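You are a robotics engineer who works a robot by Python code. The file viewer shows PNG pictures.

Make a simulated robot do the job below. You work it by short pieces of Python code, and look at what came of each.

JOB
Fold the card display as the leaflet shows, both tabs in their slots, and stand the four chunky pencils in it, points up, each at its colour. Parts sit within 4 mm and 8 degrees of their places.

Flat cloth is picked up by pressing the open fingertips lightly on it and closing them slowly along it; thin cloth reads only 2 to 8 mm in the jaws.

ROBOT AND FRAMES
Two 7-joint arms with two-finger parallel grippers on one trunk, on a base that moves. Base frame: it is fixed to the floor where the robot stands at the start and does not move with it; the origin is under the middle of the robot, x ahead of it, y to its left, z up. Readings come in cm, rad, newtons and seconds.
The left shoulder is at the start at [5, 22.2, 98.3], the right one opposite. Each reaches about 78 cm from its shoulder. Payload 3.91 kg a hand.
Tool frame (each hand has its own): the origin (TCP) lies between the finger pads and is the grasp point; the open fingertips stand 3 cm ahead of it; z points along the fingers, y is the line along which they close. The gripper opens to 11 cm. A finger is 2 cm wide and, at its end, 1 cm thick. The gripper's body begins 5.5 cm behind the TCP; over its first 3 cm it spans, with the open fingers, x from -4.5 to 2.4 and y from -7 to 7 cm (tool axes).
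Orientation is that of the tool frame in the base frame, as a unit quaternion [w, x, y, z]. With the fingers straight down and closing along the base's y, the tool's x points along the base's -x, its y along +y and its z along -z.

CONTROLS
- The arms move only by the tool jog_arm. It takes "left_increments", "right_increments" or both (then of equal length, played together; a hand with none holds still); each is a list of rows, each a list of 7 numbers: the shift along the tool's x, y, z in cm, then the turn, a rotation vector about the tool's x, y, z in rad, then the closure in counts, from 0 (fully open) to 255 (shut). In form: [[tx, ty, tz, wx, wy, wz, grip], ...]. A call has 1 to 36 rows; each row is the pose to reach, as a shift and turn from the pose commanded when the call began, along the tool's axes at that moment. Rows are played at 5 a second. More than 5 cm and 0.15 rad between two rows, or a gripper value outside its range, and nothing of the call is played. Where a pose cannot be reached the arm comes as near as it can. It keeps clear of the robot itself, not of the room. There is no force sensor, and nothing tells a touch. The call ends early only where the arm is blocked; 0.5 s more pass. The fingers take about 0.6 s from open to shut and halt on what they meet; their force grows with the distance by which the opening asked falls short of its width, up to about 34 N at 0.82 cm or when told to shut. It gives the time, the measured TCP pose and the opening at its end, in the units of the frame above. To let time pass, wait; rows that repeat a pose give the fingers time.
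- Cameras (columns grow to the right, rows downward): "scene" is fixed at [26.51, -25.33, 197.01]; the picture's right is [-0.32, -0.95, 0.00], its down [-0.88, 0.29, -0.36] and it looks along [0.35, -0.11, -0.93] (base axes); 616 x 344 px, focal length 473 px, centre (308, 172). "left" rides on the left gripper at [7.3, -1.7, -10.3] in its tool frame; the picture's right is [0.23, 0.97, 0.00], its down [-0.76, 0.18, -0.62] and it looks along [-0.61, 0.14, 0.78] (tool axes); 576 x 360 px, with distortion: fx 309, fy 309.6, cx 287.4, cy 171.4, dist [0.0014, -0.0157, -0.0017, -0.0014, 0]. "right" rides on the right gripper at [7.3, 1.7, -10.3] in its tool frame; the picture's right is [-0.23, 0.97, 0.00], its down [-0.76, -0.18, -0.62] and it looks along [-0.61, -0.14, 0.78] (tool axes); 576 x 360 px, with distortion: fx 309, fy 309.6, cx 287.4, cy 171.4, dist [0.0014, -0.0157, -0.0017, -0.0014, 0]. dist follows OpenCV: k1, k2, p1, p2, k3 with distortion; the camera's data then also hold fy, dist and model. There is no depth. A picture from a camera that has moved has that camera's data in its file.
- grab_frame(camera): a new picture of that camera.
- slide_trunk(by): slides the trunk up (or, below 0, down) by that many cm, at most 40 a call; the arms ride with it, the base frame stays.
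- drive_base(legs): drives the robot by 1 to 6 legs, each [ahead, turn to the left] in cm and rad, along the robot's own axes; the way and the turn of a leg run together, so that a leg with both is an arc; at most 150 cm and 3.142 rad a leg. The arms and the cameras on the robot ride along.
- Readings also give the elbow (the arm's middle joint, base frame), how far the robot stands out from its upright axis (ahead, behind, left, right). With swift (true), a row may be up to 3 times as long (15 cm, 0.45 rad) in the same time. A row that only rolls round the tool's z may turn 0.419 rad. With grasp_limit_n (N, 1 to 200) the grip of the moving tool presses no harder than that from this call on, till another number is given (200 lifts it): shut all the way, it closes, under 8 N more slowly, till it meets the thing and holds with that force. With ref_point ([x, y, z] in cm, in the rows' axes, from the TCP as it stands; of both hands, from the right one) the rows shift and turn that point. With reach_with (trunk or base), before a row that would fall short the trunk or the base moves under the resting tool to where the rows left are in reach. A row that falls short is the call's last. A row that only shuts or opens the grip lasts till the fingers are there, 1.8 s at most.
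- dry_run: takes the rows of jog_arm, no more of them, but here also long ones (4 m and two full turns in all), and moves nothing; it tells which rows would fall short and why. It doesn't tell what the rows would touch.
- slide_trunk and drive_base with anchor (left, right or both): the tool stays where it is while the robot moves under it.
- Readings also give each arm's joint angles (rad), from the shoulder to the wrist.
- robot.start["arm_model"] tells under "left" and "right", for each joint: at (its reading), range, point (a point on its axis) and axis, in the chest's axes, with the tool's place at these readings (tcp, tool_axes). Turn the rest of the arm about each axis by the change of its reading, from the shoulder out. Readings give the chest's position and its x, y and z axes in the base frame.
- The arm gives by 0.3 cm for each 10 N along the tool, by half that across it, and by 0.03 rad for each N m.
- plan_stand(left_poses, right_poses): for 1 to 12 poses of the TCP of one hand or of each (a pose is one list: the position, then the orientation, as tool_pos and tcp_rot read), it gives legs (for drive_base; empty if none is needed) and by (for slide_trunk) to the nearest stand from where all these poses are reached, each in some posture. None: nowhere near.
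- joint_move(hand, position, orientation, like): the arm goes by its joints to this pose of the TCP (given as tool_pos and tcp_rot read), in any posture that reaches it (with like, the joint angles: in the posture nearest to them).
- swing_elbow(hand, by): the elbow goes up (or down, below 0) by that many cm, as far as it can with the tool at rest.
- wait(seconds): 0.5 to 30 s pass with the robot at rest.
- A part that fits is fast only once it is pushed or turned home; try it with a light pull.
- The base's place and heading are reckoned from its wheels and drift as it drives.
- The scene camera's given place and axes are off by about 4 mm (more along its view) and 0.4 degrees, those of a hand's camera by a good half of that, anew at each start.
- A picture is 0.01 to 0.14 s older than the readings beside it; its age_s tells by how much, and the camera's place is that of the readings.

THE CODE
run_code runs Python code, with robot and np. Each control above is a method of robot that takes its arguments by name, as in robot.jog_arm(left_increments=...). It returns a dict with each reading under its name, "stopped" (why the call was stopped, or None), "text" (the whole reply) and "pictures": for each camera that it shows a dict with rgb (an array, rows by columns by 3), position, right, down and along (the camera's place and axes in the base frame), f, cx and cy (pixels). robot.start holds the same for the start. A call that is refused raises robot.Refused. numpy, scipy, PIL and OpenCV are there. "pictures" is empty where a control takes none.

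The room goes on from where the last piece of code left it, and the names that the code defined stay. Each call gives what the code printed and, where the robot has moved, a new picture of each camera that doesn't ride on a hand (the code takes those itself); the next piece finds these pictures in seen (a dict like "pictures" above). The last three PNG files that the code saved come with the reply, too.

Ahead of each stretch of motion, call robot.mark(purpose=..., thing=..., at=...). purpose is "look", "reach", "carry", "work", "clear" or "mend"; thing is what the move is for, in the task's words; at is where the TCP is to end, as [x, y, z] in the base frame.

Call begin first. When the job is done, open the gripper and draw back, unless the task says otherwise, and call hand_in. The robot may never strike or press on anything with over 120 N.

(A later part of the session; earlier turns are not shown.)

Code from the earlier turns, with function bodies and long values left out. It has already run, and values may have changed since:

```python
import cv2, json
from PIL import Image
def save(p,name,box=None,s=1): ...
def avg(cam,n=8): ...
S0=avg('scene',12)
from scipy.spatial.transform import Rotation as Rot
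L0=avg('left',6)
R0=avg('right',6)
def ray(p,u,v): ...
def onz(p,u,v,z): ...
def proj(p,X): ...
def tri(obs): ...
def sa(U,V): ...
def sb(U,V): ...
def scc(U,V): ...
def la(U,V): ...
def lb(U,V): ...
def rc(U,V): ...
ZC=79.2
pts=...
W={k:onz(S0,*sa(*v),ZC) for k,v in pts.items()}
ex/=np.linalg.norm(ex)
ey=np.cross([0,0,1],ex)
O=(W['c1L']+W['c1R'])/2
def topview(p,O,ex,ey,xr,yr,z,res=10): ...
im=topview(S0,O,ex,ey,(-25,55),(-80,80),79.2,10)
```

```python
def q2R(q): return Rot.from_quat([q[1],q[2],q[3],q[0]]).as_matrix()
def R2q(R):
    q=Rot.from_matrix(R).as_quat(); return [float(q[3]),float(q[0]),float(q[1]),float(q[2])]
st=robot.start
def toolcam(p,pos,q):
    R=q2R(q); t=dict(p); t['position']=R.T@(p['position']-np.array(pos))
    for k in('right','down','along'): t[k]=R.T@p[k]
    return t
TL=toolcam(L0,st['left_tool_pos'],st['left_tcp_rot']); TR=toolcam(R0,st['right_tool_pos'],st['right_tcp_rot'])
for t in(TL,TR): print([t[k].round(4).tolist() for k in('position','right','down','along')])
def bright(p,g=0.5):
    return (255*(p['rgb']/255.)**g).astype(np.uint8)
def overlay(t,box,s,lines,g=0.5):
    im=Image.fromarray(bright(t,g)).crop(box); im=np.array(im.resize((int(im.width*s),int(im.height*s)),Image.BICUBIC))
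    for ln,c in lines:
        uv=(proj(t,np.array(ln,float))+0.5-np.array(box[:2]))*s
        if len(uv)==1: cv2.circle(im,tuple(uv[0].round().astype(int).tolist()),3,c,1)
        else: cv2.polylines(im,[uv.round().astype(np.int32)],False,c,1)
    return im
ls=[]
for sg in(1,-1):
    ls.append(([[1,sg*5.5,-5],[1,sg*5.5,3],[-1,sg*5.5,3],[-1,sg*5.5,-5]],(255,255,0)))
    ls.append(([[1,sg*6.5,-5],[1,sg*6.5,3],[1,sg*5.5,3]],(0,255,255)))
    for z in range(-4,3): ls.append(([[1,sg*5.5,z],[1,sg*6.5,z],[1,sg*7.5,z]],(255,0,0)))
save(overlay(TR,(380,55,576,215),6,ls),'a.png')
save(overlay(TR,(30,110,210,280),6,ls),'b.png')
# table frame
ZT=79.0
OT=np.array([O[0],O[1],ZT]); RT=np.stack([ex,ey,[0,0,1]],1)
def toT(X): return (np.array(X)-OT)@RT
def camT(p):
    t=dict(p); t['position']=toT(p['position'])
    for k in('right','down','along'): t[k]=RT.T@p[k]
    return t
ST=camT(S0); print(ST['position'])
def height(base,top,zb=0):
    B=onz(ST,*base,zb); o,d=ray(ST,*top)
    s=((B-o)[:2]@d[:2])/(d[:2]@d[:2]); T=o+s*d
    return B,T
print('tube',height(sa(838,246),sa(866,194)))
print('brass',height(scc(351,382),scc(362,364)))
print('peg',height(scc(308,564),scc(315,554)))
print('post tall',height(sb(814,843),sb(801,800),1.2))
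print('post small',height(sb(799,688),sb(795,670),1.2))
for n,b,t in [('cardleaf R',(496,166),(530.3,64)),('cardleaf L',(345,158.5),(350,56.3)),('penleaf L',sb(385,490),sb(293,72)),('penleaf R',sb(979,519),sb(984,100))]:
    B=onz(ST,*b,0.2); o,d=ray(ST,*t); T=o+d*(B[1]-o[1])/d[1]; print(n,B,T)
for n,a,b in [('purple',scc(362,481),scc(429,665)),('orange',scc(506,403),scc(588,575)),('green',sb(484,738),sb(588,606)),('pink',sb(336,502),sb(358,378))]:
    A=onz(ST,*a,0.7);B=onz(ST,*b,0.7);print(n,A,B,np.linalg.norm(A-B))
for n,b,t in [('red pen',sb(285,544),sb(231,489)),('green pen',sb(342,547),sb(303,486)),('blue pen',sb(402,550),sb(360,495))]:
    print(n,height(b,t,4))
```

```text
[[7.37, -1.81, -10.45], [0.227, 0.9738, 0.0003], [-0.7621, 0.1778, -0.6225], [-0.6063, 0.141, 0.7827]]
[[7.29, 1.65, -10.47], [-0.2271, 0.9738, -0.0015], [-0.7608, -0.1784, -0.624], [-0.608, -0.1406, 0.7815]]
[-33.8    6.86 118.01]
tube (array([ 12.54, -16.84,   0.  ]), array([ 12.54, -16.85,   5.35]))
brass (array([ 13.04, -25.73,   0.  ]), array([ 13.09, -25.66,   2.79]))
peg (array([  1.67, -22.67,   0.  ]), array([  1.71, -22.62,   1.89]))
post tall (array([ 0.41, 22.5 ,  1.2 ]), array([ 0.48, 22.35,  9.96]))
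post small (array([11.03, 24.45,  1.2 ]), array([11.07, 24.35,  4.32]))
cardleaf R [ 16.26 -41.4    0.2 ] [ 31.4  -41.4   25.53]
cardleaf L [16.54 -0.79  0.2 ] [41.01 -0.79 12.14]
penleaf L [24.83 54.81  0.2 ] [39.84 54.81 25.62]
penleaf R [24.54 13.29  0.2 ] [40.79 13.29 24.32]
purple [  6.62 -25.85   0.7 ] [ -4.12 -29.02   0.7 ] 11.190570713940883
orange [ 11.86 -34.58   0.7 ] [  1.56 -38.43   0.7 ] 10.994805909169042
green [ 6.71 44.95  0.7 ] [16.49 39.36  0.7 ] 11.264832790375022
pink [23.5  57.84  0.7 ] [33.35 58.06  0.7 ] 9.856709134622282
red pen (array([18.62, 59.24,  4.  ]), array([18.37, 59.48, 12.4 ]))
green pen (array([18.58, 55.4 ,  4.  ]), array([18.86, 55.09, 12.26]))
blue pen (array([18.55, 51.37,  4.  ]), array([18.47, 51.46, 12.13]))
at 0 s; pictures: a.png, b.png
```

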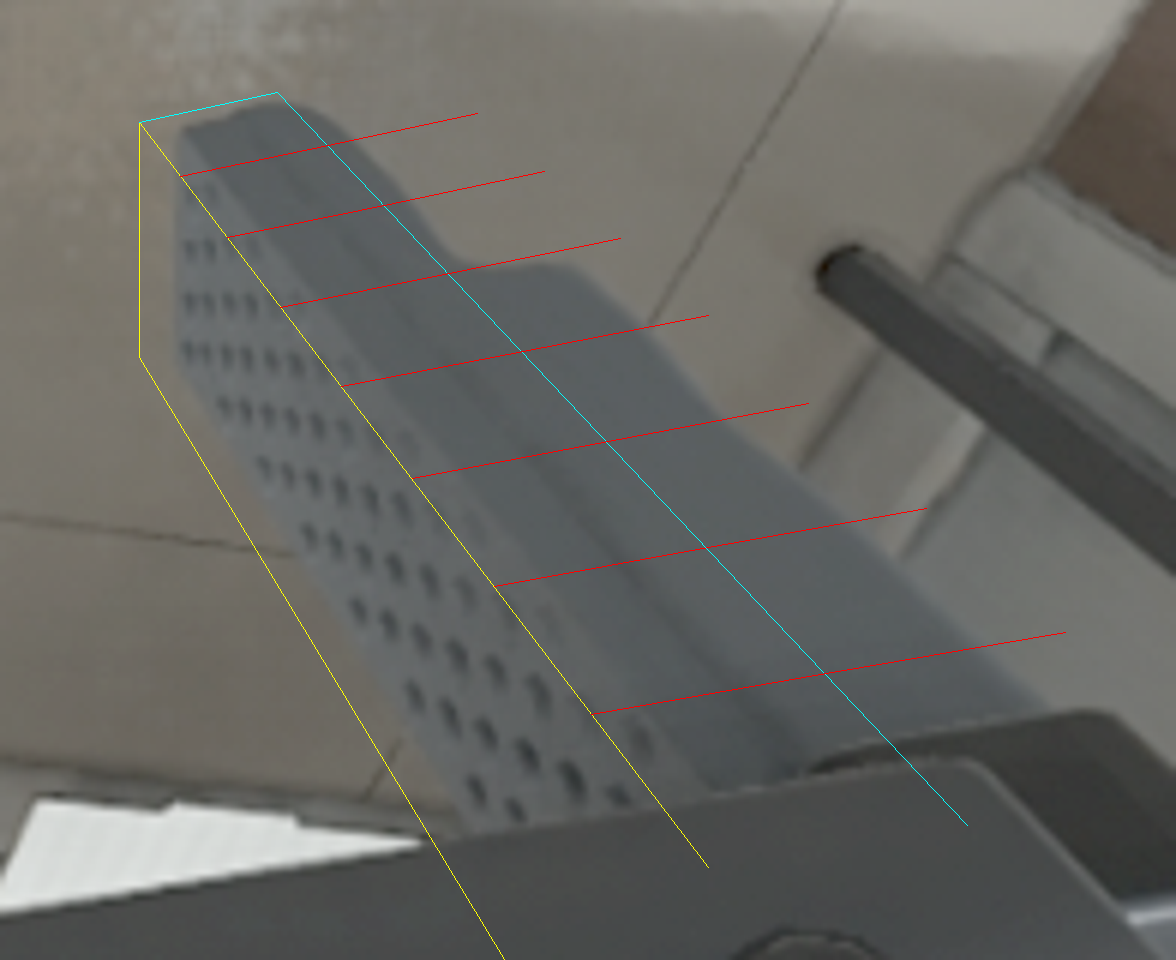

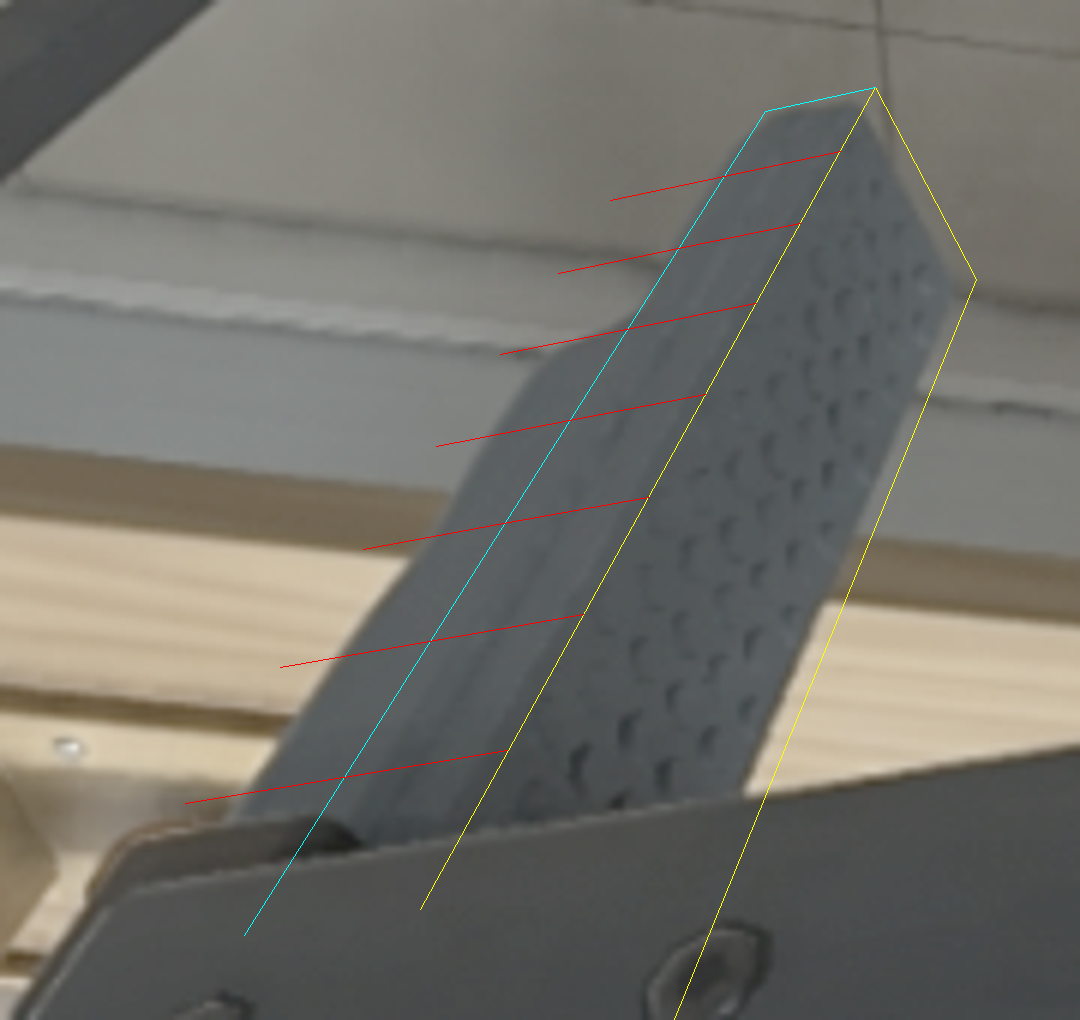

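```python
AM=robot.start['arm_model']
def rotv(a,t):
    K=np.array([[0,-a[2],a[1]],[a[2],0,-a[0]],[-a[1],a[0],0]]); return np.eye(3)+np.sin(t)*K+(1-np.cos(t))*K@K
ARM={}
for h in('left','right'):
    m=AM[h]; ax=np.array(m['axis'],float); ax/=np.linalg.norm(ax,axis=1)[:,None]
    T=np.array(m['tool_axes'],float).T; u,_,vt=np.linalg.svd(T)
    ARM[h]=dict(q0=np.array(m['at']),lo=np.array(m['range'])[:,0],hi=np.array(m['range'])[:,1],p=np.array(m['point'],float),a=ax,tcp=np.array(m['tcp'],float),R=u@vt)
def fk(h,q):
    m=ARM[h];R=np.eye(3);t=np.zeros(3);P=[];A=[]
    for i in range(7):
        P.append(R@m['p'][i]+t);A.append(R@m['a'][i])
        Ri=rotv(m['a'][i],q[i]-m['q0'][i]); t=t+R@(m['p'][i]-Ri@m['p'][i]); R=R@Ri
    return R@m['tcp']+t,R@m['R'],np.array(P),np.array(A)
def ik(h,pos,R,q,it=60,cen=0.05,marg=0.03):
    m=ARM[h];q=np.array(q,float);mid=(m['lo']+m['hi'])/2;half=(m['hi']-m['lo'])/2
    for k in range(it):
        p,Rc,P,A=fk(h,q)
        e=np.r_[(pos-p)/20,Rot.from_matrix(R@Rc.T).as_rotvec()]
        J=np.r_[np.cross(A,p-P).T/20,A.T]
        act=np.ones(7,bool)
        for _ in range(3):
            Ja=J*act; Ji=Ja.T@np.linalg.inv(Ja@Ja.T+1e-3*np.eye(6))
            z=-cen*((q-mid)/half)**5*act*(k<it-8)
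            dq=Ji@e+(np.eye(7)-Ji@Ja)@z
            bad=((q+dq>m['hi']-marg)&(dq>0)|(q+dq<m['lo']+marg)&(dq<0))&act&((q>=m['hi']-marg-1e-6)|(q<=m['lo']+marg+1e-6))
            if not bad.any():break
            act&=~bad
        s=np.abs(dq).max()
        if s>0.3:dq*=0.3/s
        q=np.clip(q+dq,m['lo']+marg,m['hi']-marg)
    p,Rc,P,A=fk(h,q)
    return q,np.linalg.norm(pos-p),np.linalg.norm(Rot.from_matrix(R@Rc.T).as_rotvec())
def Rz(t): return rotv(np.array([0,0,1.]),t)
def Ry(t): return rotv(np.array([0,1.,0]),t)
def Rx(t): return rotv(np.array([1.,0,0]),t)
D=np.radians
L1=9.87;HW=8.93;TH=0.3
def backpose(phi,psi,al,s=3.0,inw=1.4,zq=1.7,camin=True):
    g=D(phi-(180-psi)); u=np.array([np.cos(g),0,np.sin(g)]); n=np.array([-np.sin(g),0,np.cos(g)])
    Q=np.array([L1*np.cos(D(phi)),-HW+inw,TH/2+L1*np.sin(D(phi))])+s*u
    z=np.cos(D(al))*np.array([0,1.,0])+np.sin(D(al))*u; y=n if camin else -n
    return Q-zq*z,np.stack([np.cross(y,z),y,z],1)
def margin(h,q): m=ARM[h]; return np.minimum(q-m['lo'],m['hi']-q)
def tochest(pos,R,stand):
    x,y,th,cz=stand; Rr=Rz(th); return Rr.T@(pos-np.array([x,y,cz-ZT])),Rr.T@R
def follow(h,poses,stand,q,it=15):
    out=[]
    for pos,R in poses:
        q,ep,er=ik(h,*tochest(pos,R,stand),q,it=it); out.append((q,ep,er))
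    return out
def sols(h,pos,R,stand,n=30,seed=0):
    rng=np.random.default_rng(seed);m=ARM[h];res=[]
    for i in range(n):
        q,ep,er=ik(h,*tochest(pos,R,stand),rng.uniform(m['lo'],m['hi']),it=70)
        if ep<0.1 and er<0.01 and not any(np.abs(q-r).max()<0.5 for r in res): res.append(q)
    return res
def lin(keys,n):
    keys=np.array(keys,float);out=[keys[0]]
    for a,b in zip(keys[:-1],keys[1:]): out+=[a+(b-a)*(i+1)/n for i in range(n)]
    return out
import time;t0=time.time()
path=lin([(180,180,-20),(90,180,-20),(90,90,0),(85,55,35),(35,55,40)],9)
stand=(-48,0,0,98.4)
for camin in(True,False):
    poses=[backpose(*k,camin=camin) for k in path]
    for q in sols('right',*poses[0],stand,20):
        o=follow('right',poses,stand,q)
        print(camin,q,'->',o[-1][0],'maxerr %.2f %.2f'%(max(x[1] for x in o),max(x[2] for x in o)),'minmarg %.2f'%min(margin('right',x[0]).min() for x in o),'elbow',fk('right',q)[2][3])
print(time.time()-t0)
save(S0,'a.png',(50,270,420,344),4)
```

```text
True [-0.2   0.11  0.12  2.19 -1.56  1.29  0.45] -> [ 1.53  0.59 -1.61  1.16  2.38 -1.1   1.9 ] maxerr 3.29 0.39 minmarg 0.03 elbow [  1.04 -25.72 -29.36]
True [-0.2   0.12  0.11  2.19  1.59 -1.28 -2.7 ] -> [ 1.1   0.44 -0.76  1.16  1.69 -1.47  2.09] maxerr 0.00 0.00 minmarg 0.22 elbow [  1.02 -25.99 -29.32]
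True [-0.18  0.63 -0.19  2.19 -1.24  0.75  0.34] -> [ 1.53  0.59 -1.61  1.16  2.38 -1.1   1.9 ] maxerr 3.29 0.39 minmarg 0.03 elbow [  2.53 -39.55 -24.15]
True [ 1.21  1.2  -1.95  2.19  0.86  0.48 -1.44] -> [ 1.53  0.59 -1.61  1.16  2.38 -1.1   1.9 ] maxerr 3.29 0.39 minmarg 0.03 elbow [ 16.41 -49.3   -5.12]
True [ 0.11  1.07 -0.68  2.19  2.66 -0.37  2.88] -> [ 2.   -0.37  2.54  1.71  1.93  1.57  2.97] maxerr 10.55 1.51 minmarg 0.03 elbow [  8.31 -47.65 -15.23]
True [ 0.32  1.15 -0.93  2.19 -0.08  0.34 -0.62] -> [ 1.53  0.59 -1.61  1.16  2.38 -1.1   1.9 ] maxerr 3.29 0.39 minmarg 0.03 elbow [ 10.35 -48.76 -12.51]
False [-0.2   0.13  0.11  2.19 -1.55  1.27 -2.7 ] -> [ 1.3   0.56 -1.19  1.16 -1.11  1.25  2.03] maxerr 0.00 0.00 minmarg 0.22 elbow [  1.   -26.16 -29.3 ]
False [ 1.19  1.2  -1.93  2.19 -2.3  -0.47 -1.44] -> [ 1.56  0.59 -1.68  1.16 -0.71  1.08  1.88] maxerr 3.29 0.39 minmarg 0.03 elbow [ 16.29 -49.32  -5.26]
False [-0.07  0.9  -0.42  2.19  2.24 -0.5   0.1 ] -> [ 0.97 -0.37  0.31  1.33  2.83  1.98  1.61] maxerr 8.51 1.15 minmarg 0.03 elbow [  5.53 -45.04 -19.2 ]
False [-0.18  0.66 -0.2   2.19 -1.22  0.73 -2.82] -> [ 1.49  0.59 -1.53  1.16 -0.83  1.12  1.93] maxerr 0.00 0.00 minmarg 0.20 elbow [  2.72 -40.06 -23.8 ]
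False [-0.2   0.1   0.12  2.19  1.58 -1.29  0.45] -> [ 0.97 -0.37  0.31  1.33  2.83  1.98  1.61] maxerr 8.51 1.15 minmarg 0.03 elbow [  1.06 -25.52 -29.38]
False [ 0.41  1.18 -1.04  2.19  0.07  0.34  2.38] -> [ 0.97 -0.37  0.31  1.33  2.83  1.98  1.61] maxerr 8.51 1.15 minmarg 0.03 elbow [ 11.11 -49.04 -11.53]
11.275552034378052
at 0 s; pictures: a.png
```

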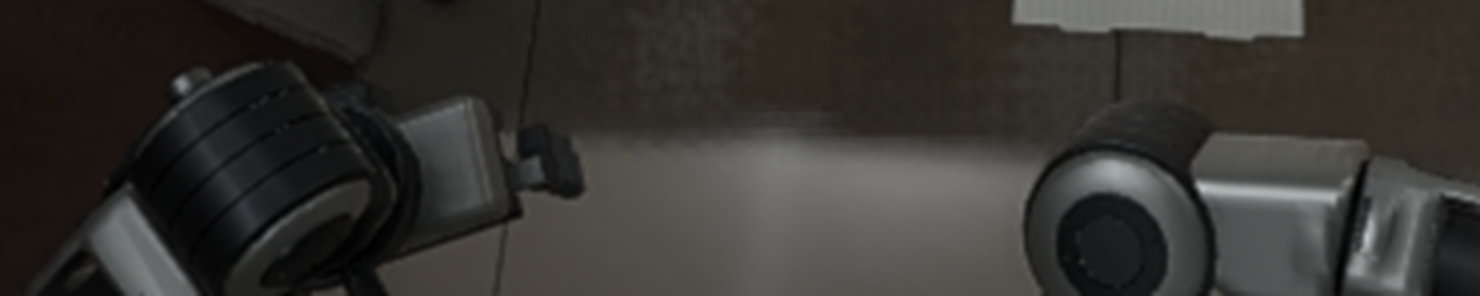

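```python
def boxpts(xr,yr,zr,st=1.0):
    g=[np.linspace(a,b,max(2,int(np.ceil((b-a)/st))+1)) for a,b in(xr,yr,zr)]
    X=np.stack(np.meshgrid(*g,indexing='ij'),-1).reshape(-1,3)
    on=np.zeros(len(X),bool)
    for i,r in enumerate((xr,yr,zr)): on|=np.isclose(X[:,i],r[0])|np.isclose(X[:,i],r[1])
    return X[on]
def sph(c,r,n=200):
    i=np.arange(n)+.5;z=1-2*i/n;t=np.pi*(1+5**.5)*i
    return np.array(c)+r*np.stack([np.sqrt(1-z*z)*np.cos(t),np.sqrt(1-z*z)*np.sin(t),z],1)
def handparts(h,w=0.3):
    sg=1 if h=='right' else -1
    f=[]
    for s in(1,-1):
        f.append(boxpts((-1,1),tuple(sorted((s*w/2,s*(w/2+1)))),(0,3),0.4)); f.append(boxpts((-1,1),tuple(sorted((s*w/2,s*(w/2+1.8)))),(-5.5,0),0.5))
    return {'fing':np.concatenate(f),'body':boxpts((-4.5,2.5),(-7.3,7.3),(-13,-5.5)),
      'cam':np.r_[sph((7.8,sg*1.8,-11),3.0,120),boxpts((2.5,6),(-2,2),(-14,-11))],
      'wrist':np.r_[sph((0,0,-19),6.5,300),sph((0,0,-14),5,150)]}
def dbox(P,lo,hi):
    d=np.maximum(np.array(lo)-P,P-np.array(hi)); return np.linalg.norm(np.maximum(d,0),axis=1)+np.minimum(d.max(1),0)
def dcyl(P,c,r,h):
    d=np.stack([np.linalg.norm(P[:,:2]-c,axis=1)-r,P[:,2]-h],1); return np.linalg.norm(np.maximum(d,0),axis=1)+np.minimum(d.max(1),0)
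def dleaf(P,x0,y0,y1):
    a=D(31); Q=np.stack([(P[:,0]-x0)*np.sin(a)+P[:,2]*np.cos(a),P[:,1],-(P[:,0]-x0)*np.cos(a)+P[:,2]*np.sin(a)],1)
    return dbox(Q,(0,y0,-0.6),(30,y1,0.3))
OBS={'table':lambda P:dbox(P,(-6.7,-75,-3),(45,72,0)),
'tube':lambda P:dcyl(P,(12.54,-16.85),1.4,5.4),'brassR':lambda P:dcyl(P,(13.05,-25.7),0.9,2.8),'peg':lambda P:dcyl(P,(1.7,-22.65),0.7,1.9),
'ring':lambda P:dcyl(P,(3.5,-12.9),1.6,1.3),'disc':lambda P:dcyl(P,(6.8,-19.8),2.6,0.9),'post':lambda P:dcyl(P,(0.45,22.4),0.8,10),'post2':lambda P:dcyl(P,(11,24.4),0.6,4.4),
'teal':lambda P:dbox(P,(-3.5,15.2,0),(20,34,1.3)),'bar':lambda P:dbox(P,(13.4,7.8,0),(30,10.3,2.4)),'brassM':lambda P:dcyl(P,(15.4,5.4),0.9,2.8),'brassL':lambda P:dcyl(P,(20.3,36.6),0.9,2.8),
'leafR':lambda P:dleaf(P,16.3,-41.6,0.4),'leafL':lambda P:dleaf(P,24.6,13.1,55),'press':lambda P:dbox(P,(-1,-67,0),(7,-43.3,9)),
'stand':lambda P:dbox(P,(16.8,49.2,0),(20.4,61.5,4.2)),'pens':lambda P:np.minimum.reduce([dcyl(P,(18.55,y),0.5,12.5) for y in(51.4,55.3,59.3)]),
'wheel':lambda P:np.minimum(dcyl(P,(5,55),7.4,1.2),dcyl(P,(5,55),1.5,3.6))}
HP={h:handparts(h) for h in('left','right')}
def clear(parts,pos,R,obs=None,skip=()):
    best=(99,'','')
    for n,X in parts.items():
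        if n in skip: continue
        P=X@R.T+pos
        for o in(obs or OBS):
            d=OBS[o](P).min()
            if d<best[0]:best=(round(float(d),1),n,o)
    return best
def cardT(yaw,cx,cy):
    R=Rz(D(yaw)); return np.array([cx,cy,0])-R@np.array([4.75,0,0]),R
def app(C,pose): return C[0]+C[1]@pose[0],C[1]@pose[1]
for yaw,cx,al in[(-25,2.5,35),(-30,3,35),(-20,2,30)]:
    C=cardT(yaw,cx,0);print('yaw',yaw,'cx',cx,'al',al,' cols psi');ps=list(range(180,45,-10))+[55];print('     ',' '.join('%5d'%p for p in ps))
    for ph in list(range(180,35,-10))+[35]:
        print('%5d'%ph,' '.join('%4.1f%s'%(c[0],c[1][0]) for c in[clear(HP['right'],*app(C,backpose(ph,p,al,s=3.3)),obs=['table','tube','peg','ring','disc'],skip=('fing',)) for p in ps]))
```

```text
yaw -25 cx 2.5 al 35  cols psi
        180   170   160   150   140   130   120   110   100    90    80    70    60    50    55
  180 -1.4c -1.3c -0.3c  1.3w  2.3w  2.4b  2.3b  2.0b  2.2b  2.5b  3.2b  3.7b  3.8b  4.1b  3.9b
  170 -1.5c -1.0c  0.2c  1.8c  2.6b  2.4b  2.3b  2.0b  2.4b  2.9b  3.6b  3.7b  3.9b  4.4b  4.2b
  160 -1.5c -0.7c  0.6c  2.2c  2.4b  2.4b  2.3b  2.1b  2.5b  3.2b  3.6b  3.7b  4.0b  4.7b  4.4b
  150 -1.2c -0.4c  0.9c  2.6c  2.2b  2.3b  2.3b  2.1b  2.6b  3.3b  3.6b  3.6b  4.1b  4.9b  4.5b
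  140 -1.3c -0.1c  1.4c  2.5b  2.1b  2.2b  2.2b  2.1b  2.6b  3.3b  3.6b  3.6b  4.1b  5.0b  4.5b
  130 -1.2c  0.3c  1.9c  2.1b  1.9b  2.1b  2.2b  2.2b  2.7b  3.3b  3.4b  3.4b  4.1b  5.0b  4.5b
  120 -1.0c  0.6c  2.1w  1.6b  1.7b  2.0b  2.1b  2.2b  2.7b  3.2b  3.3b  3.3b  4.0b  5.0b  4.5b
  110 -0.8c  0.7w  2.1w  1.2b  1.5b  1.8b  2.0b  2.2b  2.7b  3.1b  3.0b  3.2b  3.9b  5.0b  4.5b
  100 -0.6c  0.8w  1.5b  0.7b  1.2b  1.6b  1.9b  2.2b  2.7b  3.0b  2.7b  3.0b  3.8b  5.0b  4.4b
   90 -0.5c  0.5w  0.8b  0.3b  0.9b  1.4b  1.8b  2.2b  2.7b  2.7b  2.4b  2.8b  3.7b  4.9b  4.3b
   80 -0.6w  0.5w  0.0b  0.1b  0.7b  1.2b  1.7b  2.2b  2.6b  2.2b  2.0b  2.5b  3.6b  4.7b  4.2b
   70 -1.0w -0.4b -0.8b -0.3b  0.3b  0.9b  1.6b  2.1b  1.7b  1.6b  1.7b  2.3b  3.4b  4.5b  4.0b
   60 -1.2b -1.5b -1.2b -0.7b -0.1b  0.7b  1.4b  1.0b  0.9b  0.9b  1.3b  2.0b  3.2b  4.3b  3.7b
   50 -1.4b -1.5b -1.5b -1.1b -0.4b  0.4b  0.0b -0.1b -0.0b  0.3b  0.8b  1.7b  2.9b  4.0b  3.5b
   40 -1.5b -1.5b -1.5b -1.5b -0.8b -1.2b -1.3b -1.3b -0.9b -0.4b  0.4b  1.4b  2.6b  2.7b  3.1b
   35 -1.5b -1.5b -1.5b -1.5b -1.5b -1.5b -1.4b -1.5b -1.4b -0.7b  0.1b  1.2b  2.4b  1.4b  2.1b
yaw -30 cx 3 al 35  cols psi
        180   170   160   150   140   130   120   110   100    90    80    70    60    50    55
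  180 -1.4c -1.2c -0.0c  1.6c  3.2c  3.0b  2.5b  2.2b  2.3b  2.6b  3.3b  4.0b  4.3b  4.5b  4.4b
  170 -1.4c -0.8c  0.4c  1.9c  3.2b  2.9b  2.5b  2.2b  2.5b  3.0b  3.8b  4.2b  4.4b  4.9b  4.6b
  160 -1.5c -0.5c  0.7c  2.3c  3.1b  2.9b  2.5b  2.2b  2.6b  3.4b  3.9b  4.1b  4.5b  5.1b  4.8b
  150 -1.2c -0.3c  1.1c  2.7c  2.9b  2.8b  2.5b  2.2b  2.7b  3.5b  4.0b  4.1b  4.5b  5.3b  4.9b
  140 -1.2c  0.1c  1.6c  3.0b  2.7b  2.6b  2.5b  2.3b  2.8b  3.5b  3.9b  4.0b  4.5b  5.4b  4.9b
  130 -0.9c  0.5c  2.0c  2.5b  2.5b  2.5b  2.4b  2.3b  2.8b  3.5b  3.8b  3.9b  4.5b  5.5b  4.9b
  120 -0.7c  0.8c  2.4c  2.1b  2.2b  2.3b  2.3b  2.3b  2.8b  3.5b  3.6b  3.7b  4.4b  5.4b  4.9b
  110 -0.5c  1.1c  2.2b  1.7b  1.9b  2.1b  2.2b  2.3b  2.9b  3.4b  3.3b  3.6b  4.4b  5.4b  4.9b
  100 -0.4c  1.2c  1.5b  1.3b  1.6b  1.9b  2.1b  2.3b  2.9b  3.1b  2.9b  3.4b  4.3b  5.4b  4.8b
   90 -0.3c  1.3c  0.8b  0.8b  1.2b  1.6b  2.0b  2.3b  2.8b  2.7b  2.6b  3.1b  4.1b  5.2b  4.7b
   80 -0.2c  0.6b  0.0b  0.5b  0.8b  1.3b  1.8b  2.2b  2.6b  2.2b  2.2b  2.9b  3.9b  5.1b  4.5b
   70 -0.1c -0.4b -0.4b -0.1b  0.5b  1.0b  1.6b  2.1b  1.7b  1.6b  1.8b  2.6b  3.7b  4.8b  4.3b
   60 -1.2b -1.5b -0.8b -0.4b  0.1b  0.7b  1.4b  1.0b  0.9b  0.9b  1.3b  2.3b  3.5b  4.5b  4.0b
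   50 -1.4b -1.5b -1.4b -0.9b -0.4b  0.4b  0.0b -0.1b -0.0b  0.3b  0.8b  2.0b  3.1b  4.1b  3.6b
   40 -1.5b -1.5b -1.5b -1.5b -0.8b -1.2b -1.3b -1.3b -0.9b -0.4b  0.4b  1.6b  2.7b  2.8b  3.2b
   35 -1.5b -1.5b -1.5b -1.5b -1.5b -1.5b -1.4b -1.5b -1.4b -0.7b  0.2b  1.4b  2.5b  1.5b  2.1b
yaw -20 cx 2 al 30  cols psi
        180   170   160   150   140   130   120   110   100    90    80    70    60    50    55
  180 -1.4c -1.2c  0.0c  1.4c  2.4w  2.5b  2.4b  2.1b  2.2b  2.5b  3.0b  3.0b  2.9b  3.1b  3.0b
  170 -1.5c -0.9c  0.2c  1.8c  2.9w  2.5b  2.4b  2.1b  2.3b  2.8b  3.1b  3.0b  2.9b  3.4b  3.1b
  160 -1.4c -0.6c  0.7c  2.3c  2.8b  2.5b  2.4b  2.2b  2.4b  2.9b  3.1b  3.0b  3.0b  3.6b  3.3b
  150 -1.3c -0.2c  1.3c  2.7w  2.5b  2.4b  2.4b  2.2b  2.4b  2.9b  3.1b  2.9b  3.0b  3.8b  3.3b
  140 -1.0c  0.3c  1.8w  2.8w  2.3b  2.3b  2.3b  2.2b  2.5b  3.0b  3.1b  2.8b  3.0b  3.8b  3.3b
  130 -0.9c  0.6c  1.8w  2.9w  2.0b  2.2b  2.3b  2.3b  2.5b  3.0b  3.0b  2.7b  2.9b  3.8b  3.3b
  120 -0.7c  0.8w  1.7w  2.5b  1.8b  2.0b  2.2b  2.3b  2.5b  3.0b  2.9b  2.5b  2.9b  3.8b  3.3b
  110 -0.6c  0.5w  1.5w  2.0b  1.5b  1.9b  2.1b  2.3b  2.6b  2.9b  2.8b  2.4b  2.8b  3.8b  3.3b
  100 -0.5w  0.4w  1.4w  1.5b  1.2b  1.6b  2.0b  2.3b  2.6b  2.8b  2.6b  2.2b  2.7b  3.8b  3.2b
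   90 -0.4c  0.1w  1.1w  1.0b  0.9b  1.4b  1.9b  2.2b  2.6b  2.7b  2.2b  2.0b  2.6b  3.7b  3.1b
   80 -1.0w -0.1w  0.8w  0.4b  0.6b  1.2b  1.7b  2.2b  2.6b  2.1b  1.8b  1.8b  2.4b  3.6b  3.0b
   70 -1.0w -0.2w -0.0b -0.2b  0.2b  0.9b  1.6b  2.1b  1.6b  1.3b  1.3b  1.5b  2.3b  3.5b  2.9b
   60 -1.2w -0.8b -0.9b -0.7b  0.0b  0.7b  1.4b  0.9b  0.6b  0.6b  0.8b  1.2b  2.1b  3.3b  2.7b
   50 -1.4b -1.4b -1.5b -1.1b -0.4b  0.4b -0.1b -0.4b -0.4b -0.2b  0.3b  0.9b  1.9b  3.1b  2.6b
   40 -1.4b -1.5b -1.5b -1.5b -0.8b -1.3b -1.4b -1.4b -1.4b -1.0b -0.3b  0.6b  1.7b  2.0b  2.4b
   35 -1.5b -1.5b -1.5b -1.5b -1.5b -1.5b -1.5b -1.5b -1.4b -1.3b -0.5b  0.4b  1.6b  0.7b  1.3b
at 0 s; pictures: none, as the robot has not moved
```

```python
def presspose(xpad=7.3,yc=8.2,tau=50,w=4.0,z=TH):
    t=D(tau);zt=np.array([0,-np.sin(t),-np.cos(t)]);xt=np.array([0,-np.cos(t),np.sin(t)]);yt=np.cross(zt,xt)
    R=np.stack([xt,yt,zt],1); return np.array([xpad,yc,z])-R@np.array([-1,w/2,3.]),R
def armpts(h,q,stand):
    x,y,th,cz=stand;P=fk(h,q)[2]@Rz(th).T+np.array([x,y,cz-ZT]);return P
def armclear(h,q,stand):
    P=armpts(h,q,stand); L=np.r_[np.linspace(P[1],P[3],8),np.linspace(P[3],P[5],10)]
    return min(OBS[o](L).min() for o in('table','post','press','leafL','leafR','pens','tube'))-5.5
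path=lin([(180,180,-20),(100,180,-20),(95,130,15),(90,90,35),(60,65,48),(35,55,52)],6)
poses=[backpose(*k) for k in path]
for stand in[(-48,0,0,98.4),(-48,0,0,108),(-44,0,0,108),(-44,4,D(-10),108),(-44,6,D(-15),105),(-44,0,D(10),108),(-44,-4,0,108),(-42,0,0,115)]:
    q,ep,er=ik('right',*tochest(*poses[0],stand),[-0.2,0.12,0.11,2.19,1.59,-1.28,-2.7],it=80)
    o=follow('right',poses,stand,q)
    print(np.round(stand,2),'R',q,o[-1][0],'err %.2f'%max(x[1] for x in o),'marg %.2f'%min(margin('right',x[0]).min() for x in o),'armclear %.1f'%min(armclear('right',x[0],stand) for x in o))
    q,ep,er=ik('left',*tochest(*presspose(),stand),ARM['left']['q0'],it=120)
    print('     L',q,'err %.2f'%ep,'marg %.2f'%margin('left',q).min(),'clear %.1f'%armclear('left',q,stand))
print(clear(handparts('left',4),*presspose(),skip=('fing',)))
for k,p in zip(path,poses): print(k,clear(HP['right'],*p,skip=('fing',)))
```

```text
[-48.    0.    0.   98.4] R [-0.21  0.24  0.05  2.19  1.65 -1.15 -2.7 ] [ 1.13  0.34 -0.68  1.16  1.42 -1.63  2.18] err 0.00 marg 0.21 armclear 0.1
     L [ 1.27  0.52 -1.13  1.06  1.99 -1.31  1.97] err 0.00 marg 0.70 clear 1.0
[-48   0   0 108] R [-0.26 -0.2   0.3   1.92  1.43 -1.58 -2.97] [ 0.94  0.27 -0.58  1.1   1.25 -1.56  2.02] err 2.28 marg 0.03 armclear 1.6
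     L [ 1.11  0.45 -1.09  0.93  1.93 -1.24  1.79] err 0.00 marg 0.76 clear 1.6
[-44   0   0 108] R [-0.42 -0.21  0.28  2.03  1.47 -1.58 -2.97] [ 0.8   0.33 -0.53  1.35  1.23 -1.6   2.13] err 2.80 marg 0.03 armclear 1.5
     L [ 1.06  0.6  -1.16  1.22  1.96 -1.13  1.9 ] err 0.00 marg 0.87 clear 2.1
[-44.     4.    -0.17 108.  ] R [-0.25 -0.13  0.23  1.89  1.49 -1.66 -2.97] [ 1.    0.25 -0.79  1.1   1.4  -1.52  1.99] err 2.19 marg 0.03 armclear 1.7
     L [ 1.04  0.83 -1.22  1.44  2.   -0.96  2.02] err 0.00 marg 0.87 clear 3.2
[-44.     6.    -0.26 105.  ] R [-0.13  0.2  -0.04  1.9   1.74 -1.38 -2.96] [ 1.15  0.19 -0.92  0.98  1.53 -1.53  1.94] err 0.00 marg 0.05 armclear 1.5
     L [ 1.11  0.97 -1.28  1.58  2.03 -0.89  2.12] err 0.00 marg 0.84 clear 3.5
[-44.     0.     0.17 108.  ] R [-0.51 -0.22  0.42  2.11  1.55 -1.55 -2.97] [ 0.63  0.53 -0.37  1.56  1.27 -1.6   2.21] err 1.94 marg 0.03 armclear 1.5
     L [ 1.13  0.28 -1.15  0.94  1.9  -1.25  1.81] err 0.00 marg 0.69 clear 1.5
[-44  -4   0 108] R [-0.45  0.29 -0.15  2.05  1.68 -0.95 -2.97] [ 0.78  0.18 -0.45  1.33  1.07 -1.65  2.15] err 2.79 marg 0.03 armclear 1.4
     L [ 1.05  0.67 -1.12  1.2   1.99 -1.19  1.83] err 0.00 marg 0.81 clear 1.8
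[-42   0   0 115] R [-0.63 -0.23  0.26  1.89  1.44 -1.58 -2.97] [ 0.64  0.3  -0.49  1.35  1.13 -1.53  2.03] err 9.40 marg 0.03 armclear 2.2
     L [ 0.92  0.59 -1.15  1.19  1.93 -1.06  1.79] err 0.00 marg 0.93 clear 2.7
(0.8, 'body', 'post')
[180. 180. -20.] (0.2, 'cam', 'table')
[166.67 180.   -20.  ] (0.4, 'cam', 'table')
[153.33 180.   -20.  ] (1.2, 'cam', 'table')
[140. 180. -20.] (2.6, 'cam', 'table')
[126.67 180.   -20.  ] (4.1, 'cam', 'table')
[113.33 180.   -20.  ] (5.5, 'cam', 'table')
[100. 180. -20.] (6.0, 'cam', 'peg')
[ 99.17 171.67 -14.17] (4.9, 'cam', 'peg')
[ 98.33 163.33  -8.33] (4.3, 'cam', 'peg')
[ 97.5 155.   -2.5] (3.4, 'cam', 'table')
[ 96.67 146.67   3.33] (2.9, 'cam', 'table')
[ 95.83 138.33   9.17] (2.6, 'cam', 'table')
[ 95. 130.  15.] (1.1, 'body', 'peg')
[ 94.17 123.33  18.33] (1.1, 'body', 'peg')
[ 93.33 116.67  21.67] (1.0, 'body', 'peg')
[ 92.5 110.   25. ] (1.0, 'body', 'peg')
[ 91.67 103.33  28.33] (0.9, 'body', 'peg')
[90.83 96.67 31.67] (1.3, 'body', 'peg')
[90. 90. 35.] (2.1, 'body', 'ring')
[85.   85.83 37.17] (2.2, 'body', 'ring')
[80.   81.67 39.33] (2.3, 'body', 'table')
[75.  77.5 41.5] (2.5, 'body', 'table')
[70.   73.33 43.67] (2.8, 'body', 'table')
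[65.   69.17 45.83] (3.3, 'body', 'table')
[60. 65. 48.] (4.0, 'body', 'table')
[55.83 63.33 48.67] (4.3, 'body', 'table')
[51.67 61.67 49.33] (3.9, 'body', 'tube')
[47.5 60.  50. ] (3.0, 'body', 'tube')
[43.33 58.33 50.67] (2.1, 'body', 'tube')
[39.17 56.67 51.33] (1.2, 'body', 'tube')
[35. 55. 52.] (0.3, 'body', 'tube')
at 0 s; pictures: none, as the robot has not moved
```

```python
def armclear2(h,q,stand):
    P=armpts(h,q,stand); L=np.r_[np.linspace(P[1],P[3],12),np.linspace(P[3],P[5],16)]
    b=min((OBS[o](L).min(),o,int(OBS[o](L).argmin())) for o in OBS); return round(b[0],1),b[1],b[2]
for stand in[(-47,2,D(-5),98.4),(-47,2,D(-5),103),(-44,2,D(-5),101)]:
    q,ep,er=ik('right',*tochest(*poses[0],stand),[-0.2,0.12,0.11,2.19,1.59,-1.28,-2.7],it=80)
    o=follow('right',poses,stand,q);print(stand)
    for k,x in list(zip(path,o))[::3]:
        P=armpts('right',x[0],stand);print(k,x[0],'elb',P[3],'wr',P[5],armclear2('right',x[0],stand))
```

```text
(-47, 2, np.float64(-0.08726646259971647), 98.4)
[180. 180. -20.] [-0.16  0.25  0.02  2.15  1.68 -1.21 -2.71] elb [-47.18 -27.68  -9.39] wr [-19.95 -26.98   0.15] (np.float64(13.2), 'table', 27)
[140. 180. -20.] [ 0.27  0.45 -0.1   2.2   1.6  -1.29 -1.53] elb [-35.9  -34.1   -5.93] wr [-15.28 -26.98  12.97] (np.float64(15.4), 'table', 26)
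[100. 180. -20.] [ 0.79  0.45 -0.33  1.73  1.77 -1.47 -0.91] elb [-24.56 -34.67   1.66] wr [ -3.46 -26.98  19.8 ] (np.float64(12.9), 'table', 19)
[ 97.5 155.   -2.5] [ 0.72  0.38 -0.3   1.54  1.99 -1.42 -0.69] elb [-25.03 -32.74  -0.19] wr [ -0.12 -28.21  13.66] (np.float64(8.8), 'table', 20)
[ 95. 130.  15.] [ 0.55  0.33 -0.23  1.61  2.02 -1.17 -0.31] elb [-28.48 -31.24  -3.76] wr [ -2.53 -27.52   8.31] (np.float64(5.8), 'table', 23)
[ 92.5 110.   25. ] [ 0.45  0.37 -0.25  1.76  1.88 -0.91  0.17] elb [-31.01 -32.11  -4.87] wr [ -5.74 -26.29   7.81] (np.float64(6.6), 'table', 25)
[90. 90. 35.] [ 0.46  0.52 -0.39  1.93  1.5  -0.68  0.93] elb [-31.89 -35.73  -3.28] wr [ -8.87 -24.49  10.02] (np.float64(9.8), 'table', 25)
[75.  77.5 41.5] [ 0.66  0.53 -0.49  1.9   1.21 -0.93  1.65] elb [-27.87 -36.31  -0.18] wr [ -6.95 -23.03  14.63] (np.float64(12.1), 'table', 22)
[60. 65. 48.] [ 0.9   0.46 -0.59  1.69  1.23 -1.29  2.02] elb [-22.86 -34.74   3.78] wr [ -2.17 -21.38  18.84] (np.float64(12.6), 'table', 18)
[47.5 60.  50. ] [ 1.05  0.39 -0.68  1.43  1.36 -1.46  2.1 ] elb [-19.96 -32.98   6.75] wr [  2.8  -20.83  19.69] (np.float64(12.4), 'table', 17)
[35. 55. 52.] [ 1.19  0.3  -0.79  1.1   1.5  -1.61  2.13] elb [-17.38 -30.39  10.06] wr [  8.08 -20.27  19.12] (np.float64(13.1), 'table', 16)
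(-47, 2, np.float64(-0.08726646259971647), 103)
[180. 180. -20.] [-0.2   0.2   0.02  2.02  1.69 -1.25 -2.88] elb [-48.34 -26.12  -4.98] wr [-19.95 -26.98   0.15] (np.float64(13.2), 'table', 27)
[140. 180. -20.] [ 0.15  0.4  -0.09  2.15  1.57 -1.29 -1.7 ] elb [-38.79 -32.56  -2.82] wr [-15.28 -26.98  12.97] (np.float64(15.6), 'table', 27)
[100. 180. -20.] [ 0.67  0.42 -0.3   1.72  1.72 -1.48 -1.02] elb [-26.48 -33.83   3.78] wr [ -3.46 -26.98  19.8 ] (np.float64(14.4), 'table', 20)
[ 97.5 155.   -2.5] [ 0.64  0.35 -0.28  1.49  1.96 -1.44 -0.8 ] elb [-26.52 -31.9    2.61] wr [ -0.12 -28.21  13.66] (np.float64(10.1), 'table', 21)
[ 95. 130.  15.] [ 0.48  0.3  -0.21  1.54  2.02 -1.22 -0.43] elb [-29.89 -30.15  -0.5 ] wr [ -2.53 -27.52   8.31] (np.float64(6.7), 'table', 24)
[ 92.5 110.   25. ] [ 0.37  0.32 -0.23  1.69  1.9  -0.96  0.02] elb [-32.65 -30.54  -1.74] wr [ -5.74 -26.29   7.81] (np.float64(7.0), 'table', 25)
[90. 90. 35.] [ 0.35  0.45 -0.35  1.87  1.56 -0.7   0.73] elb [-33.96 -33.81  -0.79] wr [ -8.87 -24.49  10.02] (np.float64(10.1), 'table', 26)
[75.  77.5 41.5] [ 0.54  0.49 -0.47  1.86  1.2  -0.89  1.52] elb [-29.94 -35.19   2.1 ] wr [ -6.95 -23.03  14.63] (np.float64(13.0), 'table', 23)
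[60. 65. 48.] [ 0.78  0.43 -0.56  1.68  1.17 -1.25  1.94] elb [-24.58 -33.87   5.63] wr [ -2.17 -21.38  18.84] (np.float64(13.9), 'table', 19)
[47.5 60.  50. ] [ 0.93  0.37 -0.64  1.42  1.29 -1.43  2.03] elb [-21.26 -32.22   8.54] wr [  2.8  -20.83  19.69] (np.float64(13.9), 'table', 17)
[35. 55. 52.] [ 1.09  0.28 -0.74  1.08  1.41 -1.58  2.06] elb [-18.24 -29.7   11.95] wr [  8.08 -20.27  19.12] (np.float64(14.4), 'tube', 27)
(-44, 2, np.float64(-0.08726646259971647), 101)
[180. 180. -20.] [-0.3   0.21  0.05  2.17  1.7  -1.24 -2.83] elb [-48.06 -26.37  -6.38] wr [-19.95 -26.98   0.15] (np.float64(13.2), 'table', 27)
[140. 180. -20.] [ 0.11  0.44 -0.05  2.29  1.58 -1.29 -1.6 ] elb [-37.22 -33.51  -4.61] wr [-15.28 -26.98  12.97] (np.float64(15.5), 'table', 26)
[100. 180. -20.] [ 0.65  0.47 -0.29  1.87  1.75 -1.46 -0.91] elb [-24.52 -35.17   1.83] wr [ -3.46 -26.98  19.8 ] (np.float64(13.0), 'table', 19)
[ 97.5 155.   -2.5] [ 0.59  0.4  -0.26  1.66  1.98 -1.4  -0.7 ] elb [-25.11 -33.24   0.13] wr [ -0.12 -28.21  13.66] (np.float64(8.9), 'table', 21)
[ 95. 130.  15.] [ 0.41  0.35 -0.2   1.71  2.02 -1.16 -0.34] elb [-28.8  -31.45  -2.98] wr [ -2.53 -27.52   8.31] (np.float64(6.0), 'table', 23)
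[ 92.5 110.   25. ] [ 0.31  0.38 -0.22  1.85  1.88 -0.91  0.12] elb [-31.51 -32.1   -3.84] wr [ -5.74 -26.29   7.81] (np.float64(6.7), 'table', 25)
[90. 90. 35.] [ 0.31  0.52 -0.34  2.02  1.49 -0.67  0.87] elb [-32.47 -35.65  -2.3 ] wr [ -8.87 -24.49  10.02] (np.float64(9.9), 'table', 25)
[75.  77.5 41.5] [ 0.5   0.53 -0.43  2.01  1.16 -0.93  1.64] elb [-28.12 -36.17   0.06] wr [ -6.95 -23.03  14.63] (np.float64(12.2), 'table', 22)
[60. 65. 48.] [ 0.75  0.47 -0.53  1.83  1.17 -1.31  2.03] elb [-22.51 -34.85   3.42] wr [ -2.17 -21.38  18.84] (np.float64(12.3), 'table', 18)
[47.5 60.  50. ] [ 0.9   0.42 -0.61  1.59  1.29 -1.47  2.14] elb [-19.28 -33.56   6.15] wr [  2.8  -20.83  19.69] (np.float64(11.8), 'table', 16)
[35. 55. 52.] [ 1.05  0.35 -0.73  1.29  1.44 -1.61  2.19] elb [-16.46 -31.76   9.18] wr [  8.08 -20.27  19.12] (np.float64(12.2), 'table', 15)
at 0 s; pictures: none, as the robot has not moved
```

```python
S={k:v for k,v in robot.start.items()}
LOG=[]
def upd(r):
    for k,v in r.items():
        if k not in('pictures','text'): S[k]=v
    if r.get('stopped'): print('STOPPED:',r['stopped'])
    return r
TH0=np.arctan2(ex[1],ex[0])
def toB(X): return OT+RT@np.array(X,float)
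def robotT():
    x,y,th=S['robot x, y, heading']; p=toT([x,y,0]); return p[0],p[1],th-TH0
def wrap(a): return (a+np.pi)%(2*np.pi)-np.pi
x,y,th=robotT(); gx,gy,gth=-44.5,3.0,D(-8)
hd=np.arctan2(gy-y,gx-x); d=np.hypot(gx-x,gy-y)
legs=[[0,float(wrap(hd-th))],[float(d),0],[0,float(wrap(gth-hd))]];print(legs)
robot.mark(purpose='reach',thing='card display',at=toB([-12.9,-9,0.2]).tolist())
r=upd(robot.drive_base(legs=legs));print(r['text']);print(robotT())
S1=avg('scene',8);L1p=avg('left',4);R1p=avg('right',4)
save(S1,'a.png',None,2.5);save(L1p,'l.png',None,2);save(R1p,'r.png',None,2)
```

```text
[[0, -1.0233940894497522], [29.196600581192076, 0], [0, 0.5150184833804436]]
time: 6.4
left_tool_pos: [49.56, -45.75, 111.1]
left_tcp_rot: [0.0, 0.249, 0.968, 0.0]
left_grip_width: 10.99
left_joint angles: [2.236, 0.023, -1.443, 1.007, 2.103, -2.011, 1.15]
left_elbow: [50.15, -19.96, 116.75]
right_tool_pos: [2.45, -81.0, 99.26]
right_tcp_rot: [0.0, 0.25, 0.968, 0.0]
right_grip_width: 11.01
right_joint angles: [1.995, 0.255, 1.114, 1.772, 1.087, 1.796, 0.963]
right_elbow: [26.65, -66.86, 111.0]
trunk travel left (down, up): [-22.5, 25.7]
robot x, y, heading: [15.04, -24.66, -0.506]
stands out: [44.8, 29.3, 29.3, 62.3]
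chest position: [15.11, -24.74, 98.26]
chest axes: [[0.8751, -0.484, 0.0], [0.484, 0.8751, 0.0], [0.0, 0.0, 1.0]]
(np.float64(-44.7470099536829), np.float64(3.3604662576135977), np.float64(-0.1382507340902382))
at 6 s; pictures: scene, a.png, l.png, r.png
```

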